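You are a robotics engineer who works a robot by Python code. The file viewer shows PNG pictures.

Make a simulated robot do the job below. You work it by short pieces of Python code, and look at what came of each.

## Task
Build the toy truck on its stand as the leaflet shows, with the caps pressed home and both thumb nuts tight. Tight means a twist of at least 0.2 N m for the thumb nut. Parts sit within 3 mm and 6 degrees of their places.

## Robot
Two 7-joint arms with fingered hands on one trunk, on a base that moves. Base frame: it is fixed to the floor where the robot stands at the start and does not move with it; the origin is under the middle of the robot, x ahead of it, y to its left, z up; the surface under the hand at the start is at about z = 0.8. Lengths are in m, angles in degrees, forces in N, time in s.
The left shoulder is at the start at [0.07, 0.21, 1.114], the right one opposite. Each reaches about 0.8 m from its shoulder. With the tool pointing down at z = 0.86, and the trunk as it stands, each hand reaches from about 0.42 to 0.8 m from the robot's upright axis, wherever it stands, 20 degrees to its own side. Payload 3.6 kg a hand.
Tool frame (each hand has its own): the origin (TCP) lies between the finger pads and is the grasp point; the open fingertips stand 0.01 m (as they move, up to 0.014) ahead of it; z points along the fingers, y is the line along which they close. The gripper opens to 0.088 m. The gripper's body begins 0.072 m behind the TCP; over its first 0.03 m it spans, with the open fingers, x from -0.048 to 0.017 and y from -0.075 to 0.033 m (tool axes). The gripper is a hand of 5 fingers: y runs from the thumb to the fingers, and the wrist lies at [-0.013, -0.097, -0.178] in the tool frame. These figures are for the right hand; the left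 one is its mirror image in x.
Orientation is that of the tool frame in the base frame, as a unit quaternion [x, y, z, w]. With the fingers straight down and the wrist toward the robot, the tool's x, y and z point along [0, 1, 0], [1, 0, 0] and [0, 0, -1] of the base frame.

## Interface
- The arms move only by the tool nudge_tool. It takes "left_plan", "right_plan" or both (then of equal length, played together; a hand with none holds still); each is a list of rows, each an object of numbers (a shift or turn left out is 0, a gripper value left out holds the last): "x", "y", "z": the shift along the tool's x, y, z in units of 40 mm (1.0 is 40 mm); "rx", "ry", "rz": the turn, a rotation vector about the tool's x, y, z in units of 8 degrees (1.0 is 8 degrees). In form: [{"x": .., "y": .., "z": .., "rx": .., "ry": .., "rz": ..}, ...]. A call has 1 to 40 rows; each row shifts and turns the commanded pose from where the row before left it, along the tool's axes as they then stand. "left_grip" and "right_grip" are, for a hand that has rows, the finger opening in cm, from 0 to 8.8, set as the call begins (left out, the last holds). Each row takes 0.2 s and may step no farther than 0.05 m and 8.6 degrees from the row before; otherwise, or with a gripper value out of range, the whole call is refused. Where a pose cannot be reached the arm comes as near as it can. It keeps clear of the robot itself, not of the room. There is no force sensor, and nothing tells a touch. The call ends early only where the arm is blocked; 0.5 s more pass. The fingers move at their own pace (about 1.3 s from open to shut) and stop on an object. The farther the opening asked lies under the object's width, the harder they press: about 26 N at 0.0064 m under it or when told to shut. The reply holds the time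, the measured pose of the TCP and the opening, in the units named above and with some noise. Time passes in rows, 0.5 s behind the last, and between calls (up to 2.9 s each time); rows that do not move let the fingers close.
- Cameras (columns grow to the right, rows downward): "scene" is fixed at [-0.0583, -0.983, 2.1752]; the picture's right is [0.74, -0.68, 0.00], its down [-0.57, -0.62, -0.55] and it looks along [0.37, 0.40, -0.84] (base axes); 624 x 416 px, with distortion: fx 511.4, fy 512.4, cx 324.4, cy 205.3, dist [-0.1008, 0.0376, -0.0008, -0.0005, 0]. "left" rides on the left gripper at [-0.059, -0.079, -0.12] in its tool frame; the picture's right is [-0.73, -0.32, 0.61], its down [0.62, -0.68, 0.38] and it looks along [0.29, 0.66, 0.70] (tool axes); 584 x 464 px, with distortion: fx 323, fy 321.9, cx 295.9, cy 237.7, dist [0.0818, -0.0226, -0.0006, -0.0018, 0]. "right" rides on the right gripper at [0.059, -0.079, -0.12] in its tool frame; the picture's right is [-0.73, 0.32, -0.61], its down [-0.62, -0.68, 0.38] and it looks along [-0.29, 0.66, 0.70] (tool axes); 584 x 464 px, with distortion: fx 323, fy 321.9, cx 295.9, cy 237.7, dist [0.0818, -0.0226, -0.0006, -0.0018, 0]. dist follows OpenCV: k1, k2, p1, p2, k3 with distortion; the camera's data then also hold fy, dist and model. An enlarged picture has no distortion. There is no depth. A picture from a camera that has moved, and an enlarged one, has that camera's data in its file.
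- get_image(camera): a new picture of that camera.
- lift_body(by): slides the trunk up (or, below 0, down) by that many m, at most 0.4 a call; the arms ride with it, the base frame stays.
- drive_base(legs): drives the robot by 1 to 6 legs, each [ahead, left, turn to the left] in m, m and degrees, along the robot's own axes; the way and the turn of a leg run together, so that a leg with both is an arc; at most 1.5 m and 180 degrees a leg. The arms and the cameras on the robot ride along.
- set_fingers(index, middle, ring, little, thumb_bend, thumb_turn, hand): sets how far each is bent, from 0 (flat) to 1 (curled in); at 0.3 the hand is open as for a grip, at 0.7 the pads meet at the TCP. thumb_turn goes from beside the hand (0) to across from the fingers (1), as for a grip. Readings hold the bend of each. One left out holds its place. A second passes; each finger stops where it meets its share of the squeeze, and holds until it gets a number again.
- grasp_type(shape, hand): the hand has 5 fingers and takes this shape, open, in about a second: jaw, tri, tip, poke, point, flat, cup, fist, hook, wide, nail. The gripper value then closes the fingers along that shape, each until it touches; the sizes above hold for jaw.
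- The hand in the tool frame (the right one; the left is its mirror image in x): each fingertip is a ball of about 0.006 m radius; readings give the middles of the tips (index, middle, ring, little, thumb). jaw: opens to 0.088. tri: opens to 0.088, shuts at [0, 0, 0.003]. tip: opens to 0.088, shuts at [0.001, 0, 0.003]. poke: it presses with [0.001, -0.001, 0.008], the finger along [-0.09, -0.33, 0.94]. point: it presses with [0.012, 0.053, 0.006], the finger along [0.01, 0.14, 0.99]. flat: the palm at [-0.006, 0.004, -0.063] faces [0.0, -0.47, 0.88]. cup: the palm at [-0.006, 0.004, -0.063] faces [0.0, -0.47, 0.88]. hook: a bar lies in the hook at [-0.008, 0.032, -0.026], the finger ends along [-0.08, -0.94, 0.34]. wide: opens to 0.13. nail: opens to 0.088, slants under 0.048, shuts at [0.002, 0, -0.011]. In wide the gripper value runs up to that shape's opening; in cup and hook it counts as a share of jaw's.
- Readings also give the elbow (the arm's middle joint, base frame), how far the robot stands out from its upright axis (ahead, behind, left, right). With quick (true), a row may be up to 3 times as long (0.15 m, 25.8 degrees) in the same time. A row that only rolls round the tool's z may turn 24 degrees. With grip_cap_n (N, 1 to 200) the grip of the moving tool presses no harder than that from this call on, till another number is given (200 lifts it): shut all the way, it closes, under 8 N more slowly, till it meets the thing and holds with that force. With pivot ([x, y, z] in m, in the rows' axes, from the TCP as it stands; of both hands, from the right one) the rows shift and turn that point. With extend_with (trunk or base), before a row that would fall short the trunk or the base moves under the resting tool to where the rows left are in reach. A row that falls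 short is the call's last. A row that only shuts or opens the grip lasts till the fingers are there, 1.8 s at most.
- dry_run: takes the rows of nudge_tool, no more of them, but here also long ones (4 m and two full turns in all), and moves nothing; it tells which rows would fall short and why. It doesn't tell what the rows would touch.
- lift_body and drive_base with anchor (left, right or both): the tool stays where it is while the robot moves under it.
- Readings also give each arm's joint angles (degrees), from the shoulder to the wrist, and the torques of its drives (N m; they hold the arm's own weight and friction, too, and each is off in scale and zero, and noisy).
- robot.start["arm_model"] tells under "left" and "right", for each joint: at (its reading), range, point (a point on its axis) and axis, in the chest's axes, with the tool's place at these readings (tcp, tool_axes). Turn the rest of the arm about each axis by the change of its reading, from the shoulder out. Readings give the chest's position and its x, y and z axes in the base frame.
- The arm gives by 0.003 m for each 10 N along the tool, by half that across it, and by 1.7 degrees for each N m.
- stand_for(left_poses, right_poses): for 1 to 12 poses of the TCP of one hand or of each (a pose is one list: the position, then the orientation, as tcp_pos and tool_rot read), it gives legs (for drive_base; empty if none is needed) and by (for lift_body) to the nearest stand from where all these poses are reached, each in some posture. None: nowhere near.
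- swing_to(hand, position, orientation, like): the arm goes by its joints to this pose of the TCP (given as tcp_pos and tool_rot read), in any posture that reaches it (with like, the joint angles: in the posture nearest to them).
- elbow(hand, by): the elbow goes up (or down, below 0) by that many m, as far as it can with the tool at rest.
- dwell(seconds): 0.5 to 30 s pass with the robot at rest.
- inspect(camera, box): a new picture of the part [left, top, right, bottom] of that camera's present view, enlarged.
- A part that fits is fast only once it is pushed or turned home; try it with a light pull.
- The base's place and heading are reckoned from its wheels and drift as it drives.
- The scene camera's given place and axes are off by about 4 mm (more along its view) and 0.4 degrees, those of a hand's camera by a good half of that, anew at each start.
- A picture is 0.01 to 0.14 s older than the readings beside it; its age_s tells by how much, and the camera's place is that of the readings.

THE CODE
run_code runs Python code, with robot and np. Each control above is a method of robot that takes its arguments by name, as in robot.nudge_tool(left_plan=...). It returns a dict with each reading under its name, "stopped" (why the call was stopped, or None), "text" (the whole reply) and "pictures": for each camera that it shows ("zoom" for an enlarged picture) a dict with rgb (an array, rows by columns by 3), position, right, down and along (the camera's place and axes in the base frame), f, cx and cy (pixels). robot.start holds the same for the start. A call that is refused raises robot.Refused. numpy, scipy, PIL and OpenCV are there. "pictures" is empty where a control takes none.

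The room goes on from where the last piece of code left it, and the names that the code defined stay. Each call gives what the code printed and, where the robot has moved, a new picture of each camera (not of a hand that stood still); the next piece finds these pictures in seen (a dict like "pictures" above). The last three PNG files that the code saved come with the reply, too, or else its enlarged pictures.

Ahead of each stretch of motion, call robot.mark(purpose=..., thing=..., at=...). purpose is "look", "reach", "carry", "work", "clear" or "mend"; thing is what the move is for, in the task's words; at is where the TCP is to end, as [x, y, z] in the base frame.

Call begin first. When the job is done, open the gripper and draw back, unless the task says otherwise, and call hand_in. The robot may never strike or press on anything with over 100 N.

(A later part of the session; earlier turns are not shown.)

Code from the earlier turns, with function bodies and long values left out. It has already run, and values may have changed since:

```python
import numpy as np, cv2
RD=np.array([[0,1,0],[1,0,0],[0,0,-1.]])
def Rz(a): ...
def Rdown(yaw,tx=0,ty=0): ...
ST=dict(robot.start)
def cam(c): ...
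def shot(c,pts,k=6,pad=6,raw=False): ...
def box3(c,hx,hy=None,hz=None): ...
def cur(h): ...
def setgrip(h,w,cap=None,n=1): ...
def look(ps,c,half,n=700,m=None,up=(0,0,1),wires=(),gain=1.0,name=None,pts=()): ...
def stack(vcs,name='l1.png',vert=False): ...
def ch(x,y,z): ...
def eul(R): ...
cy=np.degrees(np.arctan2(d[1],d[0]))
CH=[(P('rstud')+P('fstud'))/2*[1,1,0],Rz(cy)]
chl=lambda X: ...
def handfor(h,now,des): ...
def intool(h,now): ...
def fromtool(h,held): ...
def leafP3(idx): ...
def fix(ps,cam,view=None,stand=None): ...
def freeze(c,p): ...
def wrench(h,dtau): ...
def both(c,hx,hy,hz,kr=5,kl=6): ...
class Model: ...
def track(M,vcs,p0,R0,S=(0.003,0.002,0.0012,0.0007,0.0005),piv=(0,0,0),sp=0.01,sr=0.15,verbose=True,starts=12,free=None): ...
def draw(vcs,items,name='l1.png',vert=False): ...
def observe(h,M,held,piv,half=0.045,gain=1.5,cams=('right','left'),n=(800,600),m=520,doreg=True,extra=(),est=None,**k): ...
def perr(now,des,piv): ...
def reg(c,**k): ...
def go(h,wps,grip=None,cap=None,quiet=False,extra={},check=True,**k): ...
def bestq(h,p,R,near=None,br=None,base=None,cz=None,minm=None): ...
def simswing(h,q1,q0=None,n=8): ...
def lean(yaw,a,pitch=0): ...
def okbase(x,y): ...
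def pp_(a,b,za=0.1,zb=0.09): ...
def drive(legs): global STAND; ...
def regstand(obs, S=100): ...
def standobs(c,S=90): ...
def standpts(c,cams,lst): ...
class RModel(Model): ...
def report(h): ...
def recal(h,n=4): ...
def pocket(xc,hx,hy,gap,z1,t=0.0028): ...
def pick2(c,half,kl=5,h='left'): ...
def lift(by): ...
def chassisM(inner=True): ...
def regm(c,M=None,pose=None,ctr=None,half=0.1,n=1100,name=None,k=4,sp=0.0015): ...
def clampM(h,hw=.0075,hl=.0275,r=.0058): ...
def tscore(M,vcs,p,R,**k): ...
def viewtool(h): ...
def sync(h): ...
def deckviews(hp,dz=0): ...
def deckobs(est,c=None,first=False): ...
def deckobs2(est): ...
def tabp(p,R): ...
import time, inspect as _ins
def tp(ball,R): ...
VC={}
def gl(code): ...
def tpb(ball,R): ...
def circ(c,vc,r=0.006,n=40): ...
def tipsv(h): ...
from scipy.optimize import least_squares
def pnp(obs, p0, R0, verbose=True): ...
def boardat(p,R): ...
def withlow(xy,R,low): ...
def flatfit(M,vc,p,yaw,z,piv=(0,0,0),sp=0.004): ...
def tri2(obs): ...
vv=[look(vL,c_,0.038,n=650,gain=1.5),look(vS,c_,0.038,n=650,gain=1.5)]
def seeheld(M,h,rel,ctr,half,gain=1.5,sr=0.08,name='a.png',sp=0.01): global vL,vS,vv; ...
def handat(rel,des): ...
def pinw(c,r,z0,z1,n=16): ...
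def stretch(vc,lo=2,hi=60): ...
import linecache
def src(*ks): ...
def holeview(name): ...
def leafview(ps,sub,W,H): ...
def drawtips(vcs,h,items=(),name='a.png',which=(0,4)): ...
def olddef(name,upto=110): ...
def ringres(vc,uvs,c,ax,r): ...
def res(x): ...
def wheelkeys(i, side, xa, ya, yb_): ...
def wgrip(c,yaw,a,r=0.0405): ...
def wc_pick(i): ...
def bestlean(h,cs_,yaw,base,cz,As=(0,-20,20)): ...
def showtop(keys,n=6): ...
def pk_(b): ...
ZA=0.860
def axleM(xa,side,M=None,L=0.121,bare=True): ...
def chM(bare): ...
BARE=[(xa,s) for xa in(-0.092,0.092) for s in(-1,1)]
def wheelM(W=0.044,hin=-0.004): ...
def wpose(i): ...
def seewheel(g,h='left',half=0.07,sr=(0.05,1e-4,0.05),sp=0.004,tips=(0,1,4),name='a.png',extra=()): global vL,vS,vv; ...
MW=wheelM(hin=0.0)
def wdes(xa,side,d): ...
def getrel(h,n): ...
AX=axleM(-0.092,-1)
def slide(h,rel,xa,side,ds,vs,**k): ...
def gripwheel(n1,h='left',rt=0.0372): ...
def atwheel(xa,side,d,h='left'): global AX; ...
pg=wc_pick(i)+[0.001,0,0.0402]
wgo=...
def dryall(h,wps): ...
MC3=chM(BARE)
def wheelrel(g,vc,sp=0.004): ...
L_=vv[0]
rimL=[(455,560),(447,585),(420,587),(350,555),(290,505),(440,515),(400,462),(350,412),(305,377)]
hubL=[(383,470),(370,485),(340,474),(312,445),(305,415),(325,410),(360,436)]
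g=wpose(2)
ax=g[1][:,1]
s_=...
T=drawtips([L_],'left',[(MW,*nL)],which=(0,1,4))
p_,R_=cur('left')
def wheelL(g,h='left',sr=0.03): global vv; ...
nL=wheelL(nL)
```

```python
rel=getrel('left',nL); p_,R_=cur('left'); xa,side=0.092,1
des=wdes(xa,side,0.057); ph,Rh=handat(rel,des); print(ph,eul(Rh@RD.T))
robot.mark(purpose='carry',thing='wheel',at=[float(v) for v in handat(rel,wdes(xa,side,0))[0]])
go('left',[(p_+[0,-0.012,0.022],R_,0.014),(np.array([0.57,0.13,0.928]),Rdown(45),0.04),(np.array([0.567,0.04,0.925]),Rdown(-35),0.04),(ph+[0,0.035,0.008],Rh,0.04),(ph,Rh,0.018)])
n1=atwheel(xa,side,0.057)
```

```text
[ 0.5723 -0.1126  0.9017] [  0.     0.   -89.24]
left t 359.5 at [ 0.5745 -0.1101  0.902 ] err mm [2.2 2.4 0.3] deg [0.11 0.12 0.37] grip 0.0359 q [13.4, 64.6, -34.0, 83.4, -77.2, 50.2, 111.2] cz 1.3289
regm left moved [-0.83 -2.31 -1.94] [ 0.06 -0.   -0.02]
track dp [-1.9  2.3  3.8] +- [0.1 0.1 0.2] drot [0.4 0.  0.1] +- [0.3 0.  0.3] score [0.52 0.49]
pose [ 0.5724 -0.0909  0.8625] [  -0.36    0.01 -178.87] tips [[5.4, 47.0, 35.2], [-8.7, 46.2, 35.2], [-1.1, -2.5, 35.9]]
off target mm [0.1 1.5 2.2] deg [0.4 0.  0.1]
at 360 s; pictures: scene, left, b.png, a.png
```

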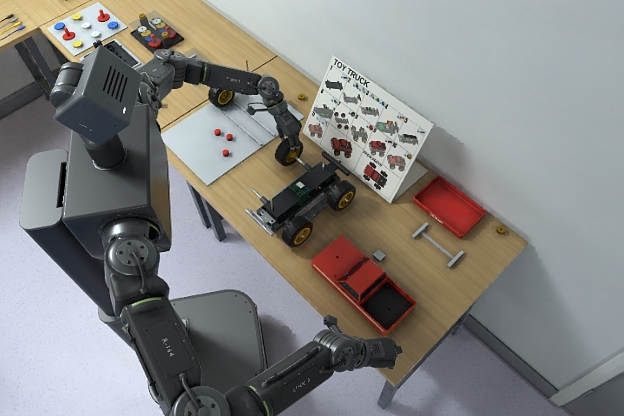

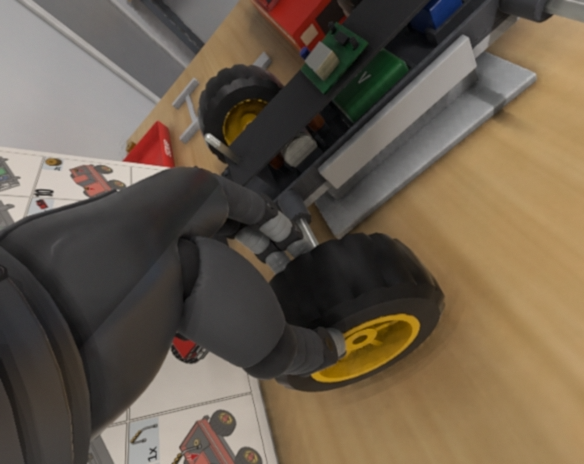

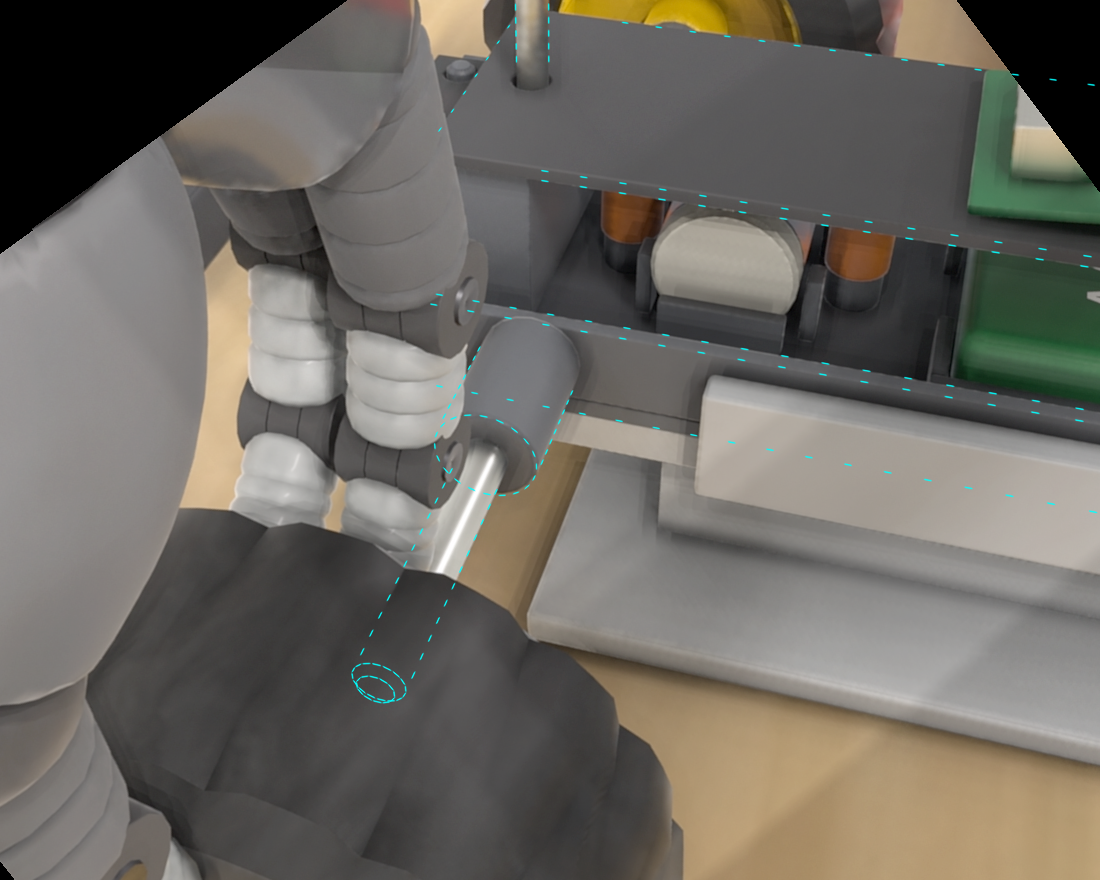

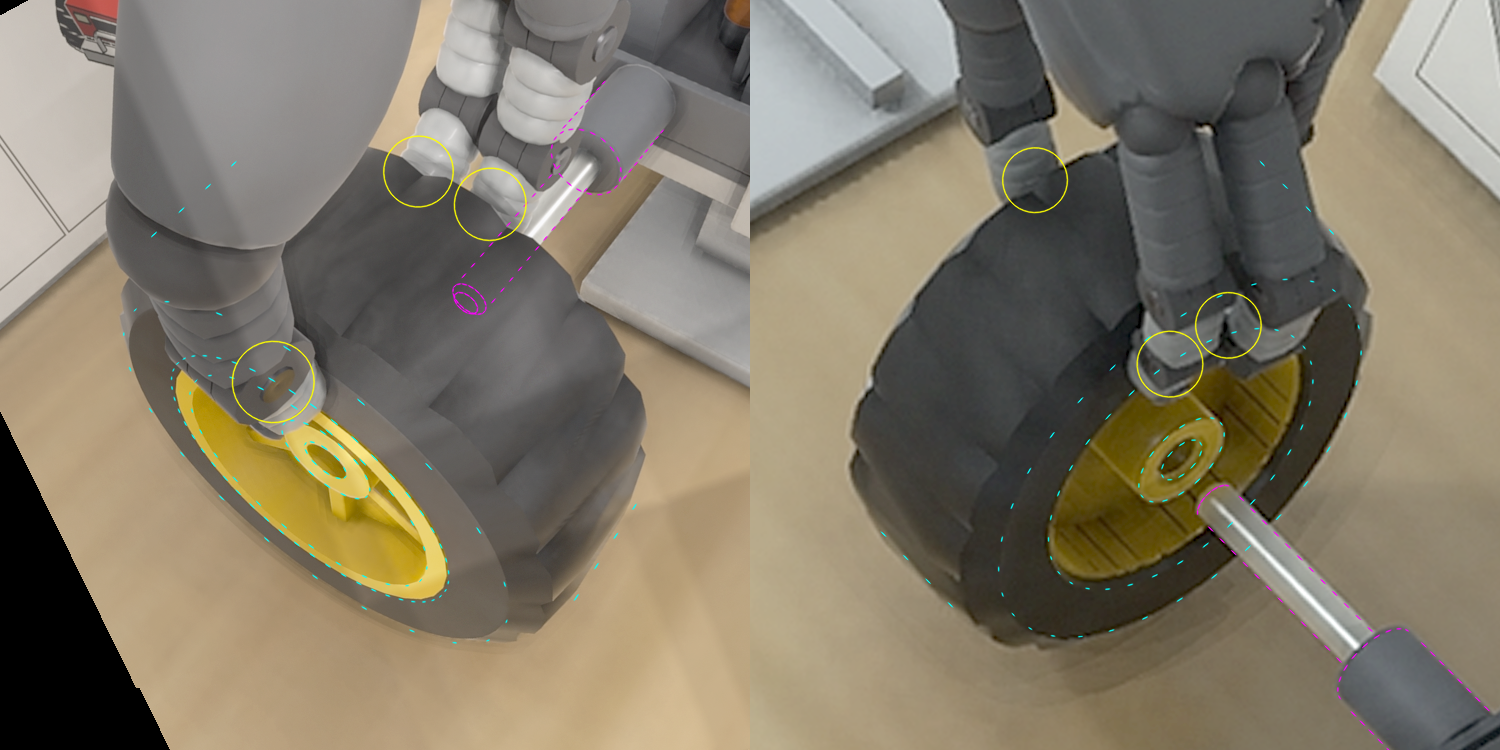

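```python
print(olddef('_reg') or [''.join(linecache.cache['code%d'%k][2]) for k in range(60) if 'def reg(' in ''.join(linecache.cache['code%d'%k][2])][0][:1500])
key=('left',tuple(cam('left')['position'])); print(VC[key]); VC.pop(key)
reg('left'); print(VC[key])
Rh=cur('left')[1]
n2=seewheel(n1,extra=[(AX,*CH)]); perr(n2,wdes(xa,side,0.057),(0,0.044,0))
regm('left',M=MC3,ctr=ch(0.0,0.04,0.865),half=0.2,n=1400,name='b.png',sp=0.001)
n3=seewheel(n1,extra=[(AX,*CH)]); perr(n3,wdes(xa,side,0.057),(0,0.044,0))
```

```text
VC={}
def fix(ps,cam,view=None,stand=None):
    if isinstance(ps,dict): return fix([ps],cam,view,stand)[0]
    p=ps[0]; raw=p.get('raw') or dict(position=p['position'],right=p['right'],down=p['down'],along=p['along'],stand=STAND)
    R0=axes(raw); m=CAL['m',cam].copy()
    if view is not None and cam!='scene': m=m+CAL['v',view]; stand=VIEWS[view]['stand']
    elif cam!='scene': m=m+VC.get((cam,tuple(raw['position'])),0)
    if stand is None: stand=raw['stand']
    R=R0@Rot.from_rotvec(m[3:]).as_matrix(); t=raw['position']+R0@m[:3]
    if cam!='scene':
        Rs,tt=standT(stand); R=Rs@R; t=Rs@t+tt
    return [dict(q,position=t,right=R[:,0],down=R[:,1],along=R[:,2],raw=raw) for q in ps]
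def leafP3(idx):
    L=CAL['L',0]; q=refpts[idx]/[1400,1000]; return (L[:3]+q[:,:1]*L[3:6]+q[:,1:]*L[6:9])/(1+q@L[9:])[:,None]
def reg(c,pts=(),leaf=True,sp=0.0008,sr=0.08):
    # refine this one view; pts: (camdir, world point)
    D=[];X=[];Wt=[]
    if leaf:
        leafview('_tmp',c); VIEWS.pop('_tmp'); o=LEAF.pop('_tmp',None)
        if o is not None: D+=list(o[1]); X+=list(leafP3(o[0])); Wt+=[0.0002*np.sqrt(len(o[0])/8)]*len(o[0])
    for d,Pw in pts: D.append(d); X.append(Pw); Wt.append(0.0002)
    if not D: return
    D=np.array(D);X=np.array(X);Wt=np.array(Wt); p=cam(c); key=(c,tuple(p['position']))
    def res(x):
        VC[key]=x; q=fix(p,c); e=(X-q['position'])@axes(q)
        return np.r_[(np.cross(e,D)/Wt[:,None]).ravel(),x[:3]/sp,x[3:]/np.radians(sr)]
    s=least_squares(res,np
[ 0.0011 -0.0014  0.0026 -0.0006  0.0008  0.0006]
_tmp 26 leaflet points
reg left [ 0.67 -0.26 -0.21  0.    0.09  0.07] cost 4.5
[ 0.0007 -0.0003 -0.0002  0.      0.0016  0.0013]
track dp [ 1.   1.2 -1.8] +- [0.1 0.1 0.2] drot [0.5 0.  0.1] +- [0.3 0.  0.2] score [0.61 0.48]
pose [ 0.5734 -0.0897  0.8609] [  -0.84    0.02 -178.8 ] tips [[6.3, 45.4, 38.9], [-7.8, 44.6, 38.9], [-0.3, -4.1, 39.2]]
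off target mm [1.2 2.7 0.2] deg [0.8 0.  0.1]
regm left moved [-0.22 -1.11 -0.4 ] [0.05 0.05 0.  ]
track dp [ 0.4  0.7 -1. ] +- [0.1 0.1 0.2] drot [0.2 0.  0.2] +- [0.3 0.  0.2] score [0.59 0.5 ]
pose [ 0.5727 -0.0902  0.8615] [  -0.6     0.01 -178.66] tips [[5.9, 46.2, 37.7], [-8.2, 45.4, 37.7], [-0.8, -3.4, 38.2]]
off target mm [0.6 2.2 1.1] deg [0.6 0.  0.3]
at 360 s; pictures: b.png, a.png
```

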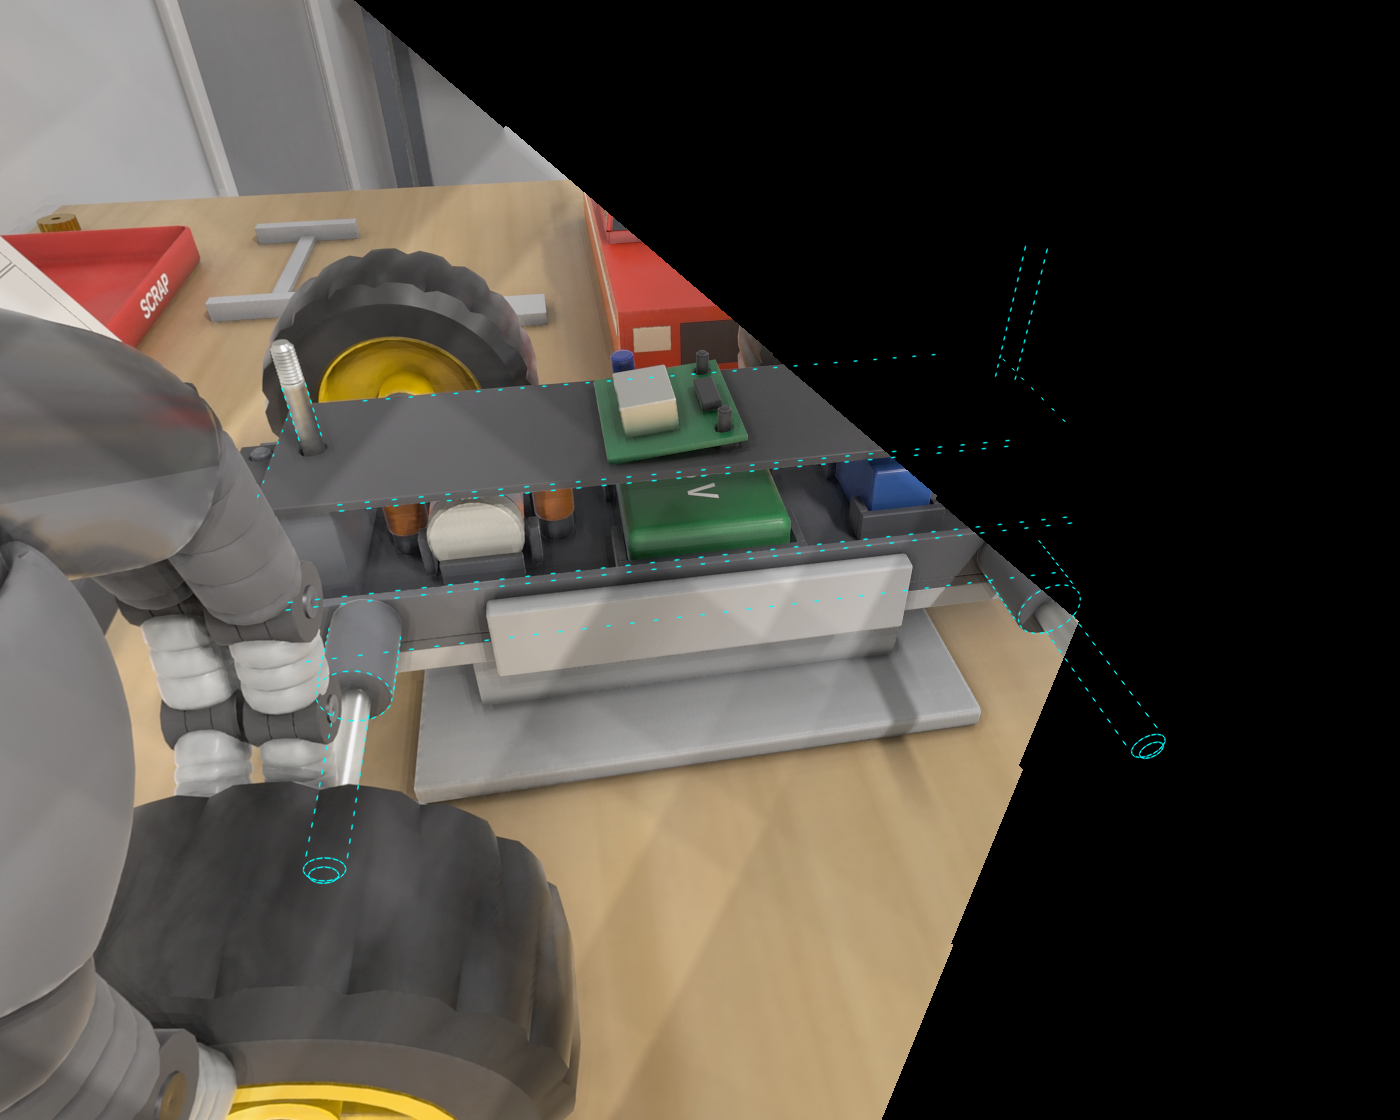

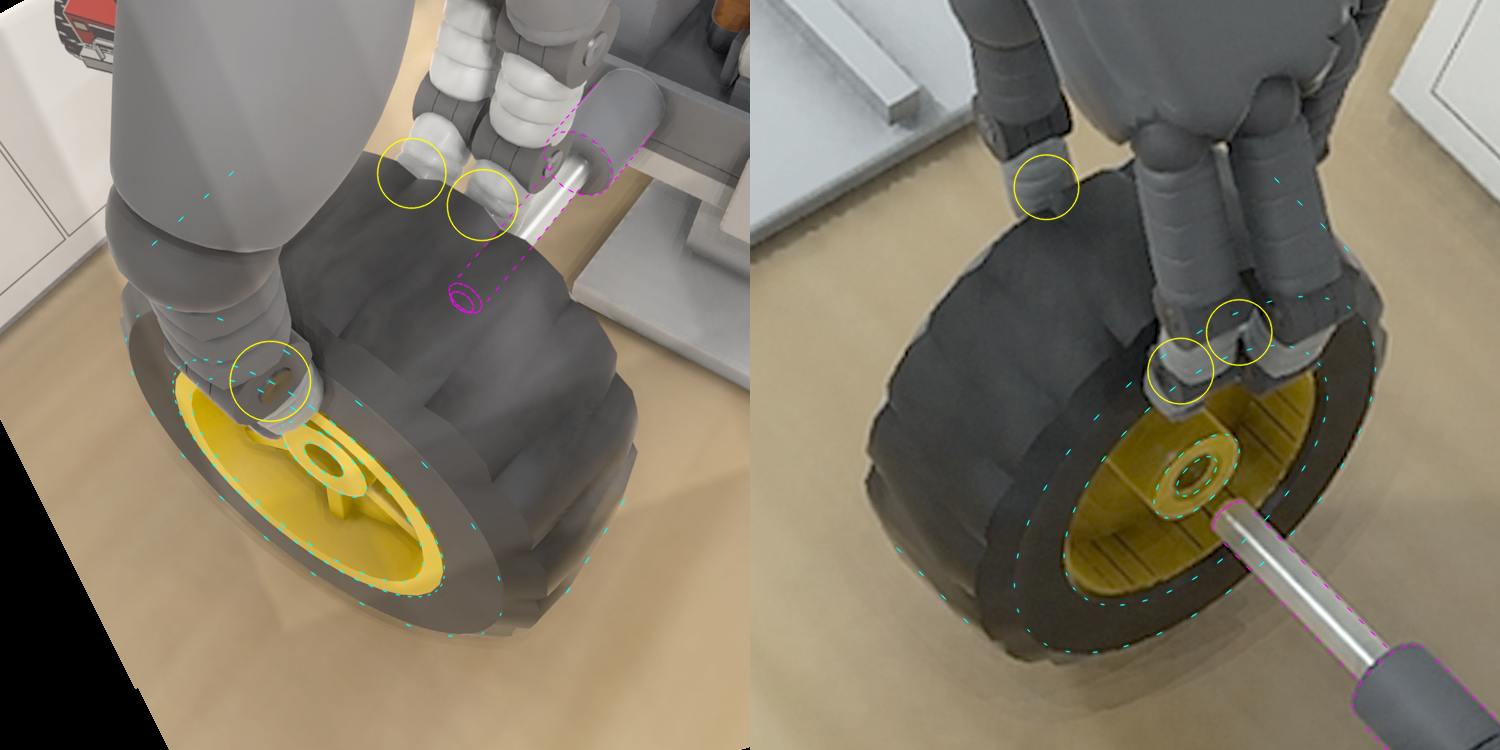

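```python
n1=((n2[0]+n3[0])/2,n3[1])
sync('left'); rel=getrel('left',n1)
slide('left',rel,xa,side,[0.055,0.038],[0.003,0.004])
def atwheel(xa,side,d,h='left'):
    global AX
    reg(h); regm(h,M=MC3,ctr=ch(xa*0.3,side*0.04,0.865),half=0.18,n=1300,sp=0.0008)
    AX=axleM(xa,side); Rh=cur(h)[1]
    n1=seewheel((viewtool(h)+Rh@rel[0],Rh@rel[1]),extra=[(AX,*CH)])
    perr(n1,wdes(xa,side,d),(0,0.044,0)); return n1
n1=atwheel(xa,side,0.038)
```

```text
sync left [ 1.9  0.5 -0.1]
left t 361.4 at [ 0.5716 -0.1279  0.9019] err mm [-2.2  5.2  1.2] deg [ 0.71 -0.23  0.18] grip 0.0358 q [15.7, 62.9, -35.7, 84.4, -80.6, 50.1, 114.4] cz 1.3279
_tmp 20 leaflet points
reg left [ 0.5  -0.68 -0.6   0.06  0.01  0.05] cost 3.8
regm left moved [-0.42 -0.39 -0.54] [0.05 0.12 0.11]
track dp [0.7 4.  2.4] +- [0.2 0.1 0.3] drot [ 1.6 -0.  -0.4] +- [0.4 0.  0.4] score [0.17 0.4 ]
pose [ 0.5716 -0.1043  0.8647] [  -1.59    0.03 -179.3 ] tips [[7.0, 46.9, 36.4], [-7.6, 46.6, 36.5], [-0.7, -3.2, 35.4]]
off target mm [-1.4  7.2  3.5] deg [ 1.6 -0.  -0.4]
at 361 s; pictures: scene, left, a.png
```

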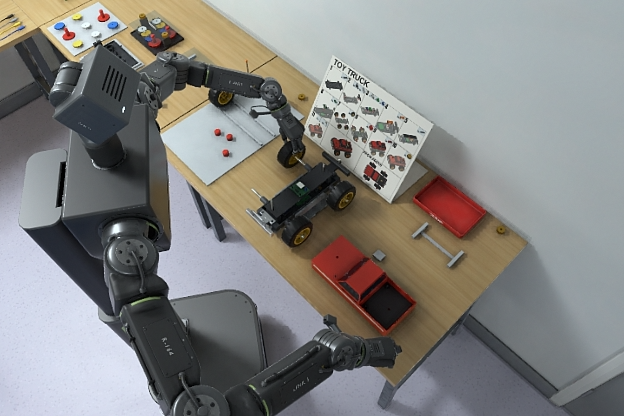

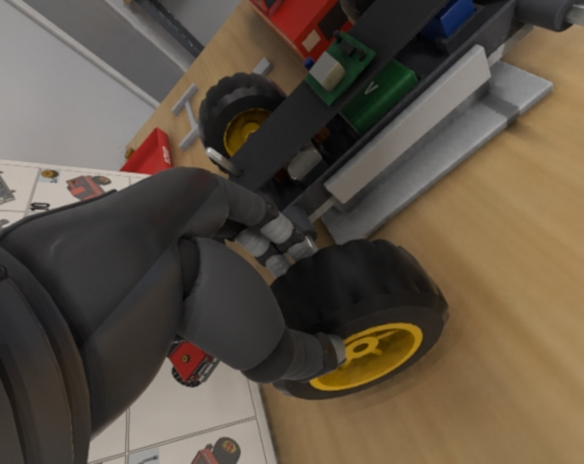

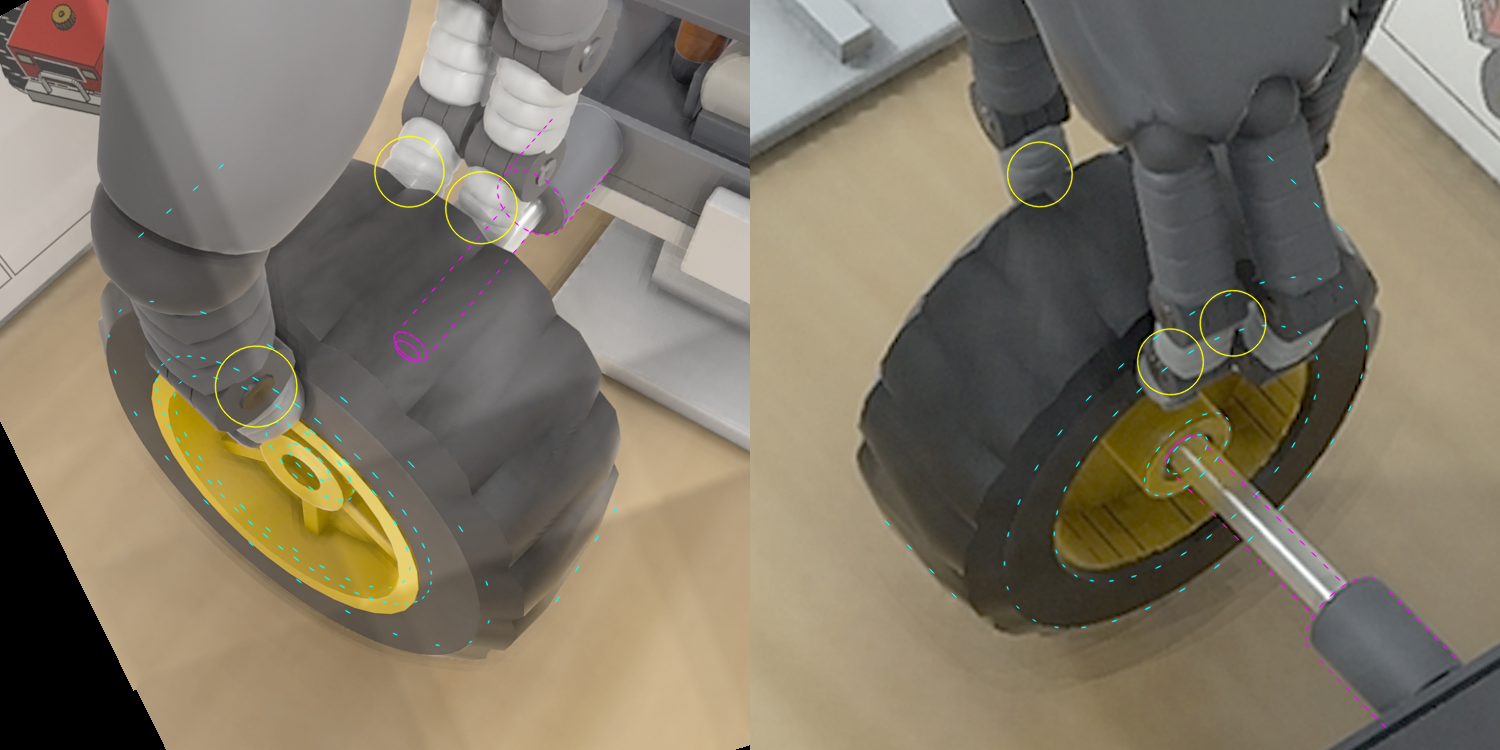

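```python
X=ch(xa,0.121,ZA); a_=look(shot('scene',box3(X,0.015,0.015,0.015)),X,0.018,600,gain=1.8,wires=[AX.wire(*CH,cam('scene')['position'])])
p_,R_=cur('left')
robot.mark(purpose='mend',thing='wheel',at=[float(v) for v in p_+[0,0.011,0]])
go('left',[(p_+[0,0.011,0],R_,0.006)])
b_=look(shot('scene',box3(X,0.015,0.015,0.015)),X,0.018,600,gain=1.8,wires=[AX.wire(*CH,cam('scene')['position'])])
stack([a_,b_],'c.png')
def seechassis(M=None,name='b.png',update=False):
    M=MC3 if M is None else M; X=ch(0,0,0.87)
    vs=look(shot('scene',box3(X,0.15,0.13,0.04),k=6),X,0.18,1500,1300,gain=1.5)
    o=track(M,[vs],*CH,piv=(0,0,0.86),sp=[0.003,0.003,1e-5],sr=[1e-5,1e-5,0.02],starts=8,S=(0.003,0.002,0.0012,0.0007,0.0005))
    draw([vs],[(M,*o)],name); return o
o=seechassis()
```

```text
left t 362.8 at [ 0.5713 -0.1204  0.9013] err mm [-2.5  1.7  0.6] deg [ 0.37 -0.12  0.07] grip 0.0352 q [14.1, 63.9, -34.7, 84.4, -78.4, 49.7, 112.3] cz 1.3299
track dp [0.4 0.1 0. ] +- [0.1 0.1 0. ] drot [-0.   0.  -0.2] +- [0. 0. 0.] score [0.6]
at 363 s; pictures: scene, left, c.png, b.png
```

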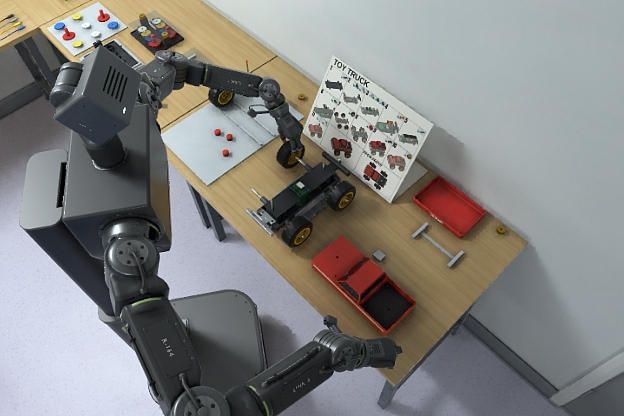

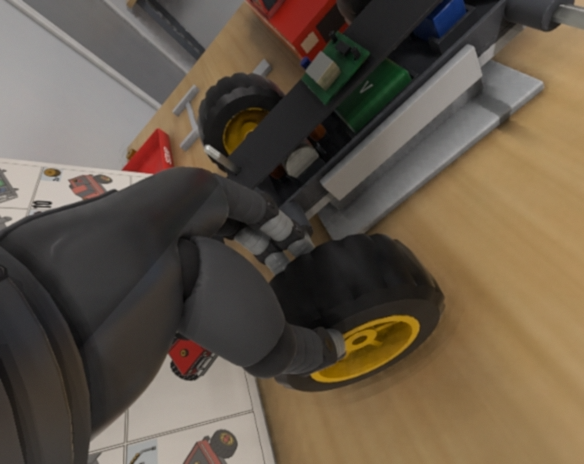

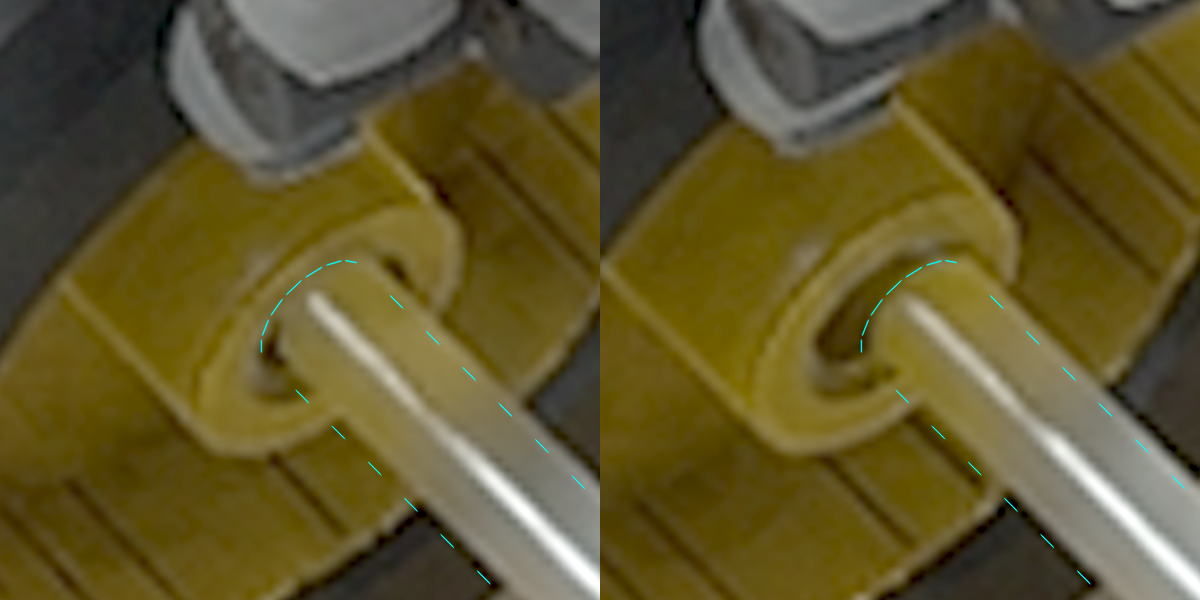

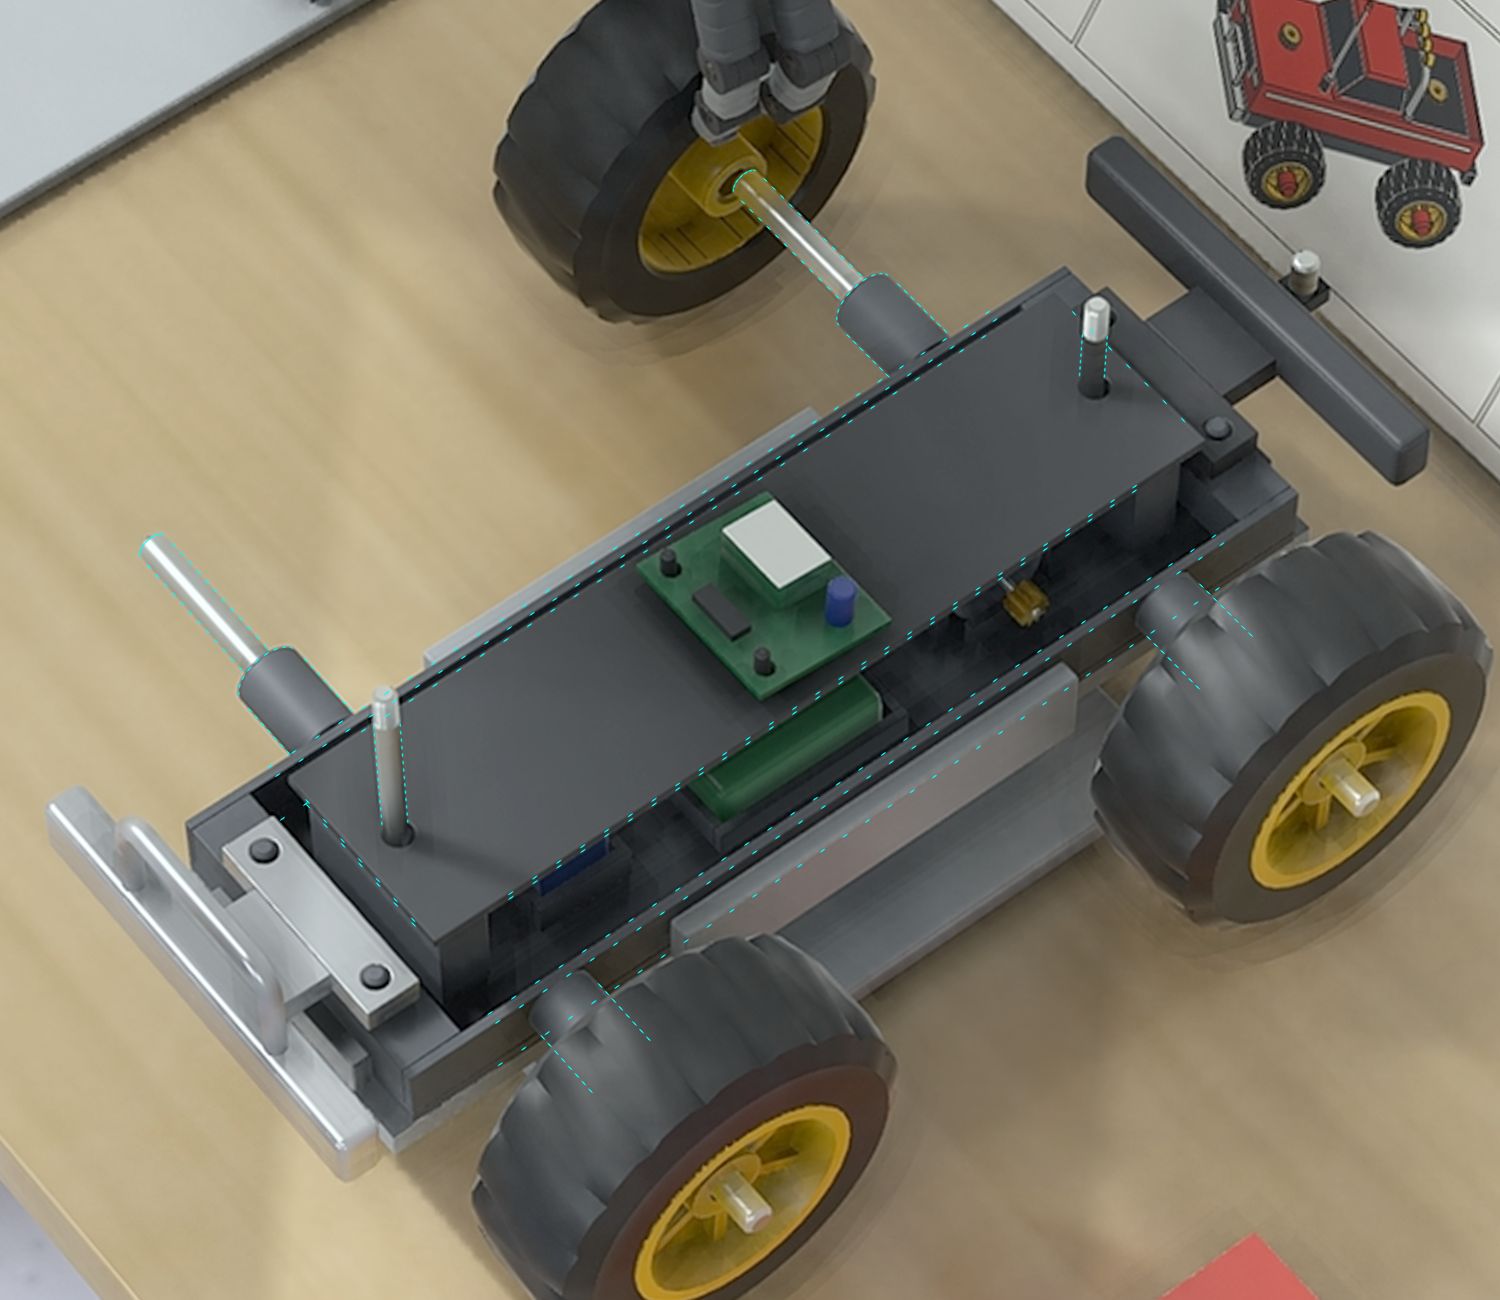

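```python
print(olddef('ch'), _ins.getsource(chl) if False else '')
def setCH(o):
    global cy
    CH[0]=np.array([o[0][0],o[0][1],0.]); cy=float(np.degrees(np.arctan2(o[1][1,0],o[1][0,0]))); CH[1]=Rz(cy); print('CH',CH[0],cy)
CH0=[CH[0].copy(),CH[1].copy()]
setCH(o); print(ch(0.092,0.121,ZA),chl(ch(0.092,0.121,ZA)))
n1=atwheel(xa,side,0.052)
Rh=cur('left')[1]; print('rel',np.round(getrel('left',n1)[0]*1e3,1),np.round(rel[0]*1e3,1))
nL=wheelL(n1); perr(nL,wdes(xa,side,0.052),(0,0.044,0))
n1=seewheel(n1,extra=[(AX,*CH)])
```

```text
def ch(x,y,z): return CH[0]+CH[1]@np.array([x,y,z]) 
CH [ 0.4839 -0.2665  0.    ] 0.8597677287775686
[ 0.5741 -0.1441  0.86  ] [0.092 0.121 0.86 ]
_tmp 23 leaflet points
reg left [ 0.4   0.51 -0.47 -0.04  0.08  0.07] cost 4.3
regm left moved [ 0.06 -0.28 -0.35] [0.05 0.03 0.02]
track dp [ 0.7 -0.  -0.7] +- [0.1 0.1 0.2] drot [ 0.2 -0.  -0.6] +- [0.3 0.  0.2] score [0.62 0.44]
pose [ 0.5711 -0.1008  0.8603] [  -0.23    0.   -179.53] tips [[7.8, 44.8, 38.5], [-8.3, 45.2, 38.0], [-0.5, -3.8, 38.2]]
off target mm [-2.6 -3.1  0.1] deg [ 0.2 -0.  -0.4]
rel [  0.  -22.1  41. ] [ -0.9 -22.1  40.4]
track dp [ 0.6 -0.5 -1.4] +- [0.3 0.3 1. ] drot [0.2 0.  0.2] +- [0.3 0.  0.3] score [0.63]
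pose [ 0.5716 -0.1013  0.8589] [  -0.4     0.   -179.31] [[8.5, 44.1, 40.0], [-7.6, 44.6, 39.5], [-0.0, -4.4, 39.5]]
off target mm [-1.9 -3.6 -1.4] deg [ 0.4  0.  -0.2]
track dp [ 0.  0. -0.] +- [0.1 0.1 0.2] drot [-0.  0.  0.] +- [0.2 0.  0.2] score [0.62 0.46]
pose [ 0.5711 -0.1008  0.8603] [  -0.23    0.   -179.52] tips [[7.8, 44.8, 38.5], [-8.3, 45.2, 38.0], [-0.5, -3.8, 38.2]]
at 363 s; pictures: a.png
```

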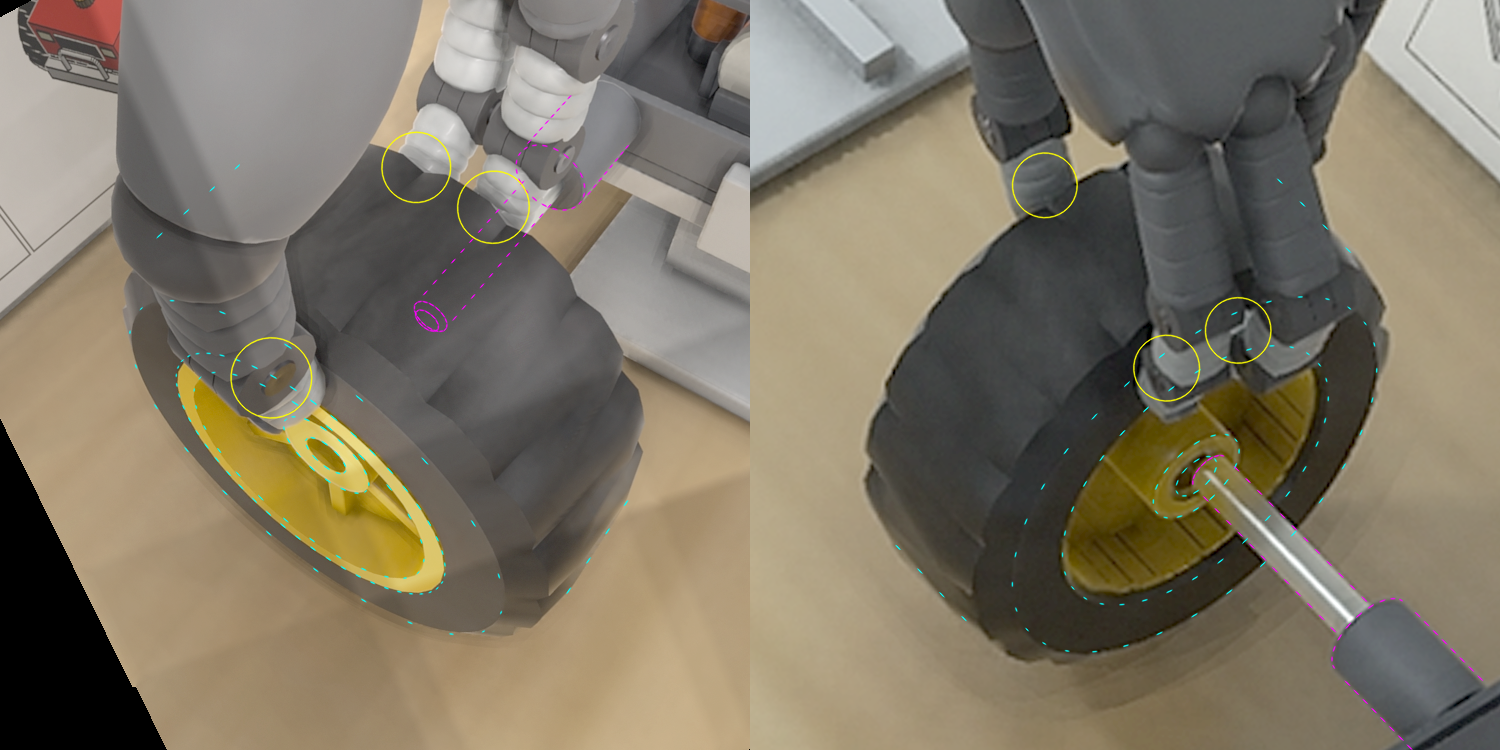

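```python
sync('left'); rel=getrel('left',n1)
robot.mark(purpose='carry',thing='wheel',at=[float(v) for v in handat(rel,wdes(xa,side,0))[0]])
slide('left',rel,xa,side,[0.0505],[0.003])
n1=atwheel(xa,side,0.0505)
```

```text
sync left [-2.5 -0.4  0.9]
left t 364.1 at [ 0.5753 -0.1203  0.9021] err mm [1.5 0.3 0.8] deg [0.25 0.23 0.14] grip 0.0358 q [14.4, 63.6, -34.5, 83.4, -77.7, 50.2, 111.9] cz 1.3299
_tmp 26 leaflet points
reg left [-0.14 -0.92  0.97  0.02  0.04  0.01] cost 4.4
regm left moved [ 0.1  -0.36 -0.19] [0.05 0.05 0.01]
track dp [-0.7 -0.3 -0.2] +- [0.1 0.1 0.2] drot [-0.2  0.  -0.1] +- [0.3 0.  0.2] score [0.6  0.43]
pose [ 0.5739 -0.0997  0.8606] [   0.21   -0.   -179.23] tips [[6.3, 46.1, 38.6], [-7.4, 45.4, 38.5], [-1.2, -3.9, 38.5]]
off target mm [ 0.4 -0.6  0.7] deg [-0.2  0.  -0.1]
at 364 s; pictures: scene, a.png
```

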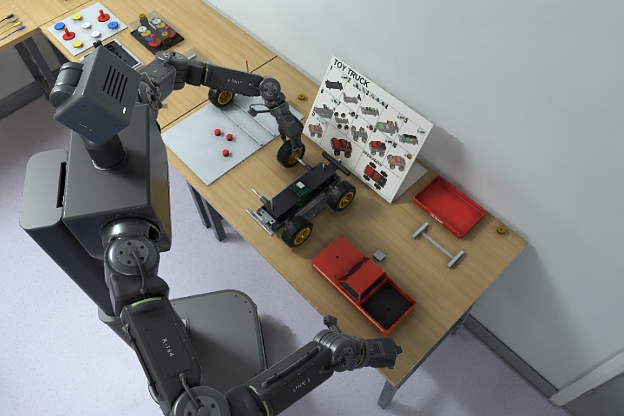

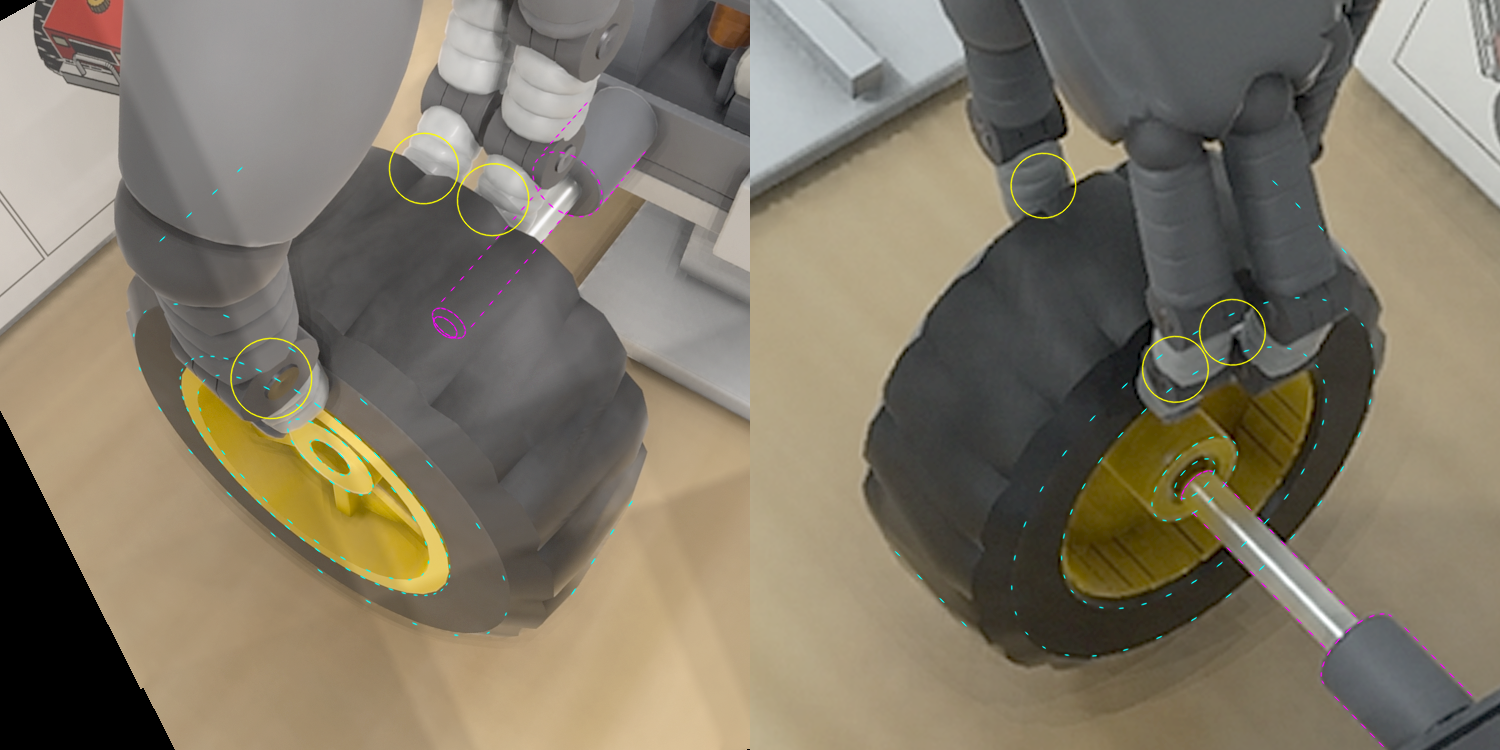

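```python
p_,R_=cur('left')
go('left',[(p_+Rz(cy)@np.array([0.0002,-0.0065,-0.0006]),R_,0.003)])
n1=atwheel(xa,side,0.044)
```

```text
left t 365.7 at [ 0.5763 -0.1236  0.9024] err mm [2.2 3.5 1.7] deg [ 0.25 -0.    0.26] grip 0.0354 q [15.1, 63.0, -35.0, 83.4, -78.8, 50.0, 112.6] cz 1.3279
_tmp 22 leaflet points
reg left [ 0.56  0.09 -0.23 -0.01  0.01 -0.02] cost 1.6
regm left moved [ 0.07 -0.47 -0.47] [0.05 0.05 0.02]
track dp [-0.4  1.6  0.2] +- [0.1 0.1 0.2] drot [ 0.7 -0.  -0.8] +- [0.2 0.  0.2] score [0.6  0.43]
pose [ 0.5748 -0.1024  0.8604] [  -0.72    0.01 -179.95] tips [[7.6, 45.6, 39.2], [-7.7, 44.7, 39.1], [0.5, -3.4, 38.1]]
off target mm [ 0.6  3.3 -0.2] deg [ 0.7 -0.  -0.8]
at 366 s; pictures: scene, left, a.png
```

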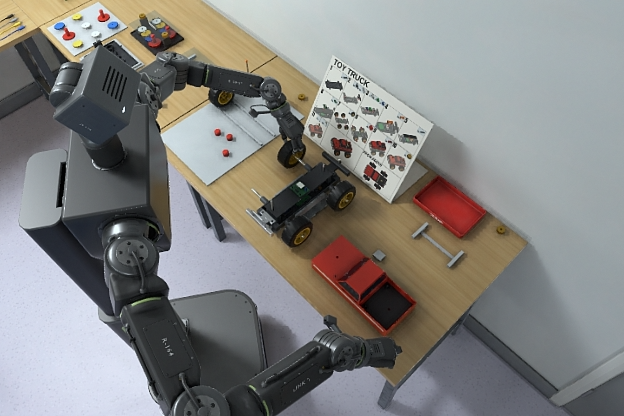

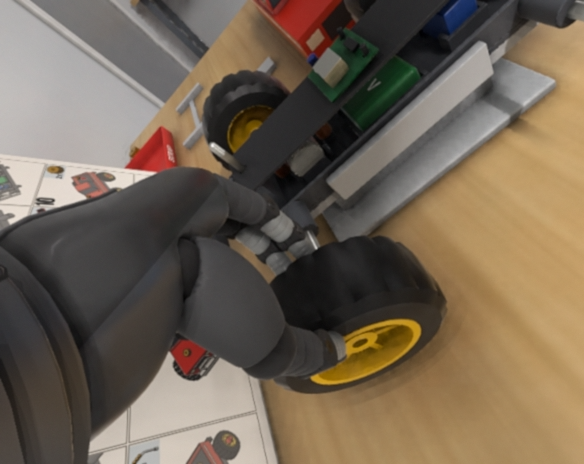

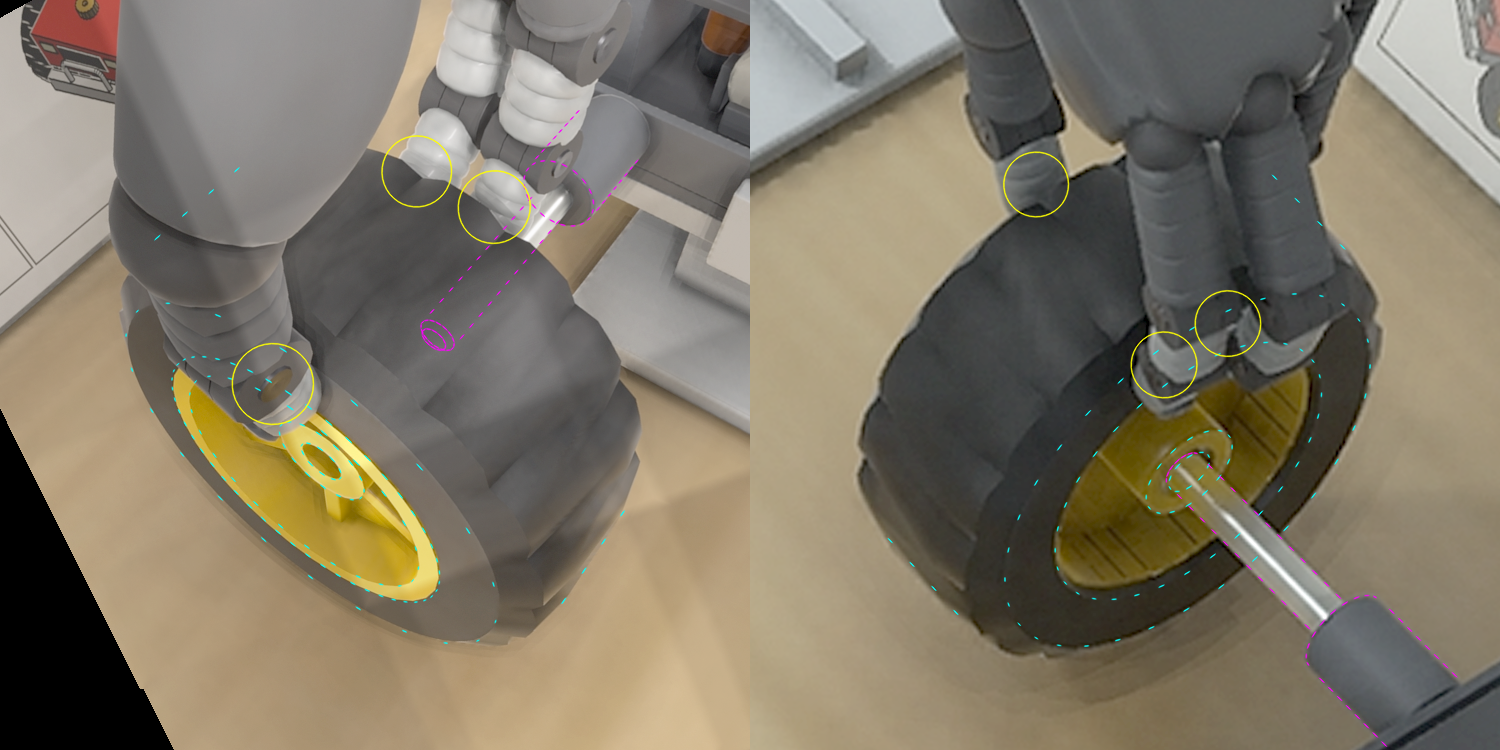

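```python
X=ch(xa,0.119,ZA); s_=shot('scene',box3(X,0.015,0.015,0.015))
a_=look(s_,X,0.014,800,gain=1.8); stretch(a_,1,97)
b_=look(s_,X,0.014,800,gain=1.8); draw([b_],[(MW,*n1),(AX,*CH)]); 
stack([a_,b_],'a.png')
print(ST['left_joint torques'])
```

```text
[9.56, 7.62, 3.96, 2.89, 0.73, -0.55, -0.09]
at 366 s; pictures: l1.png, a.png
```

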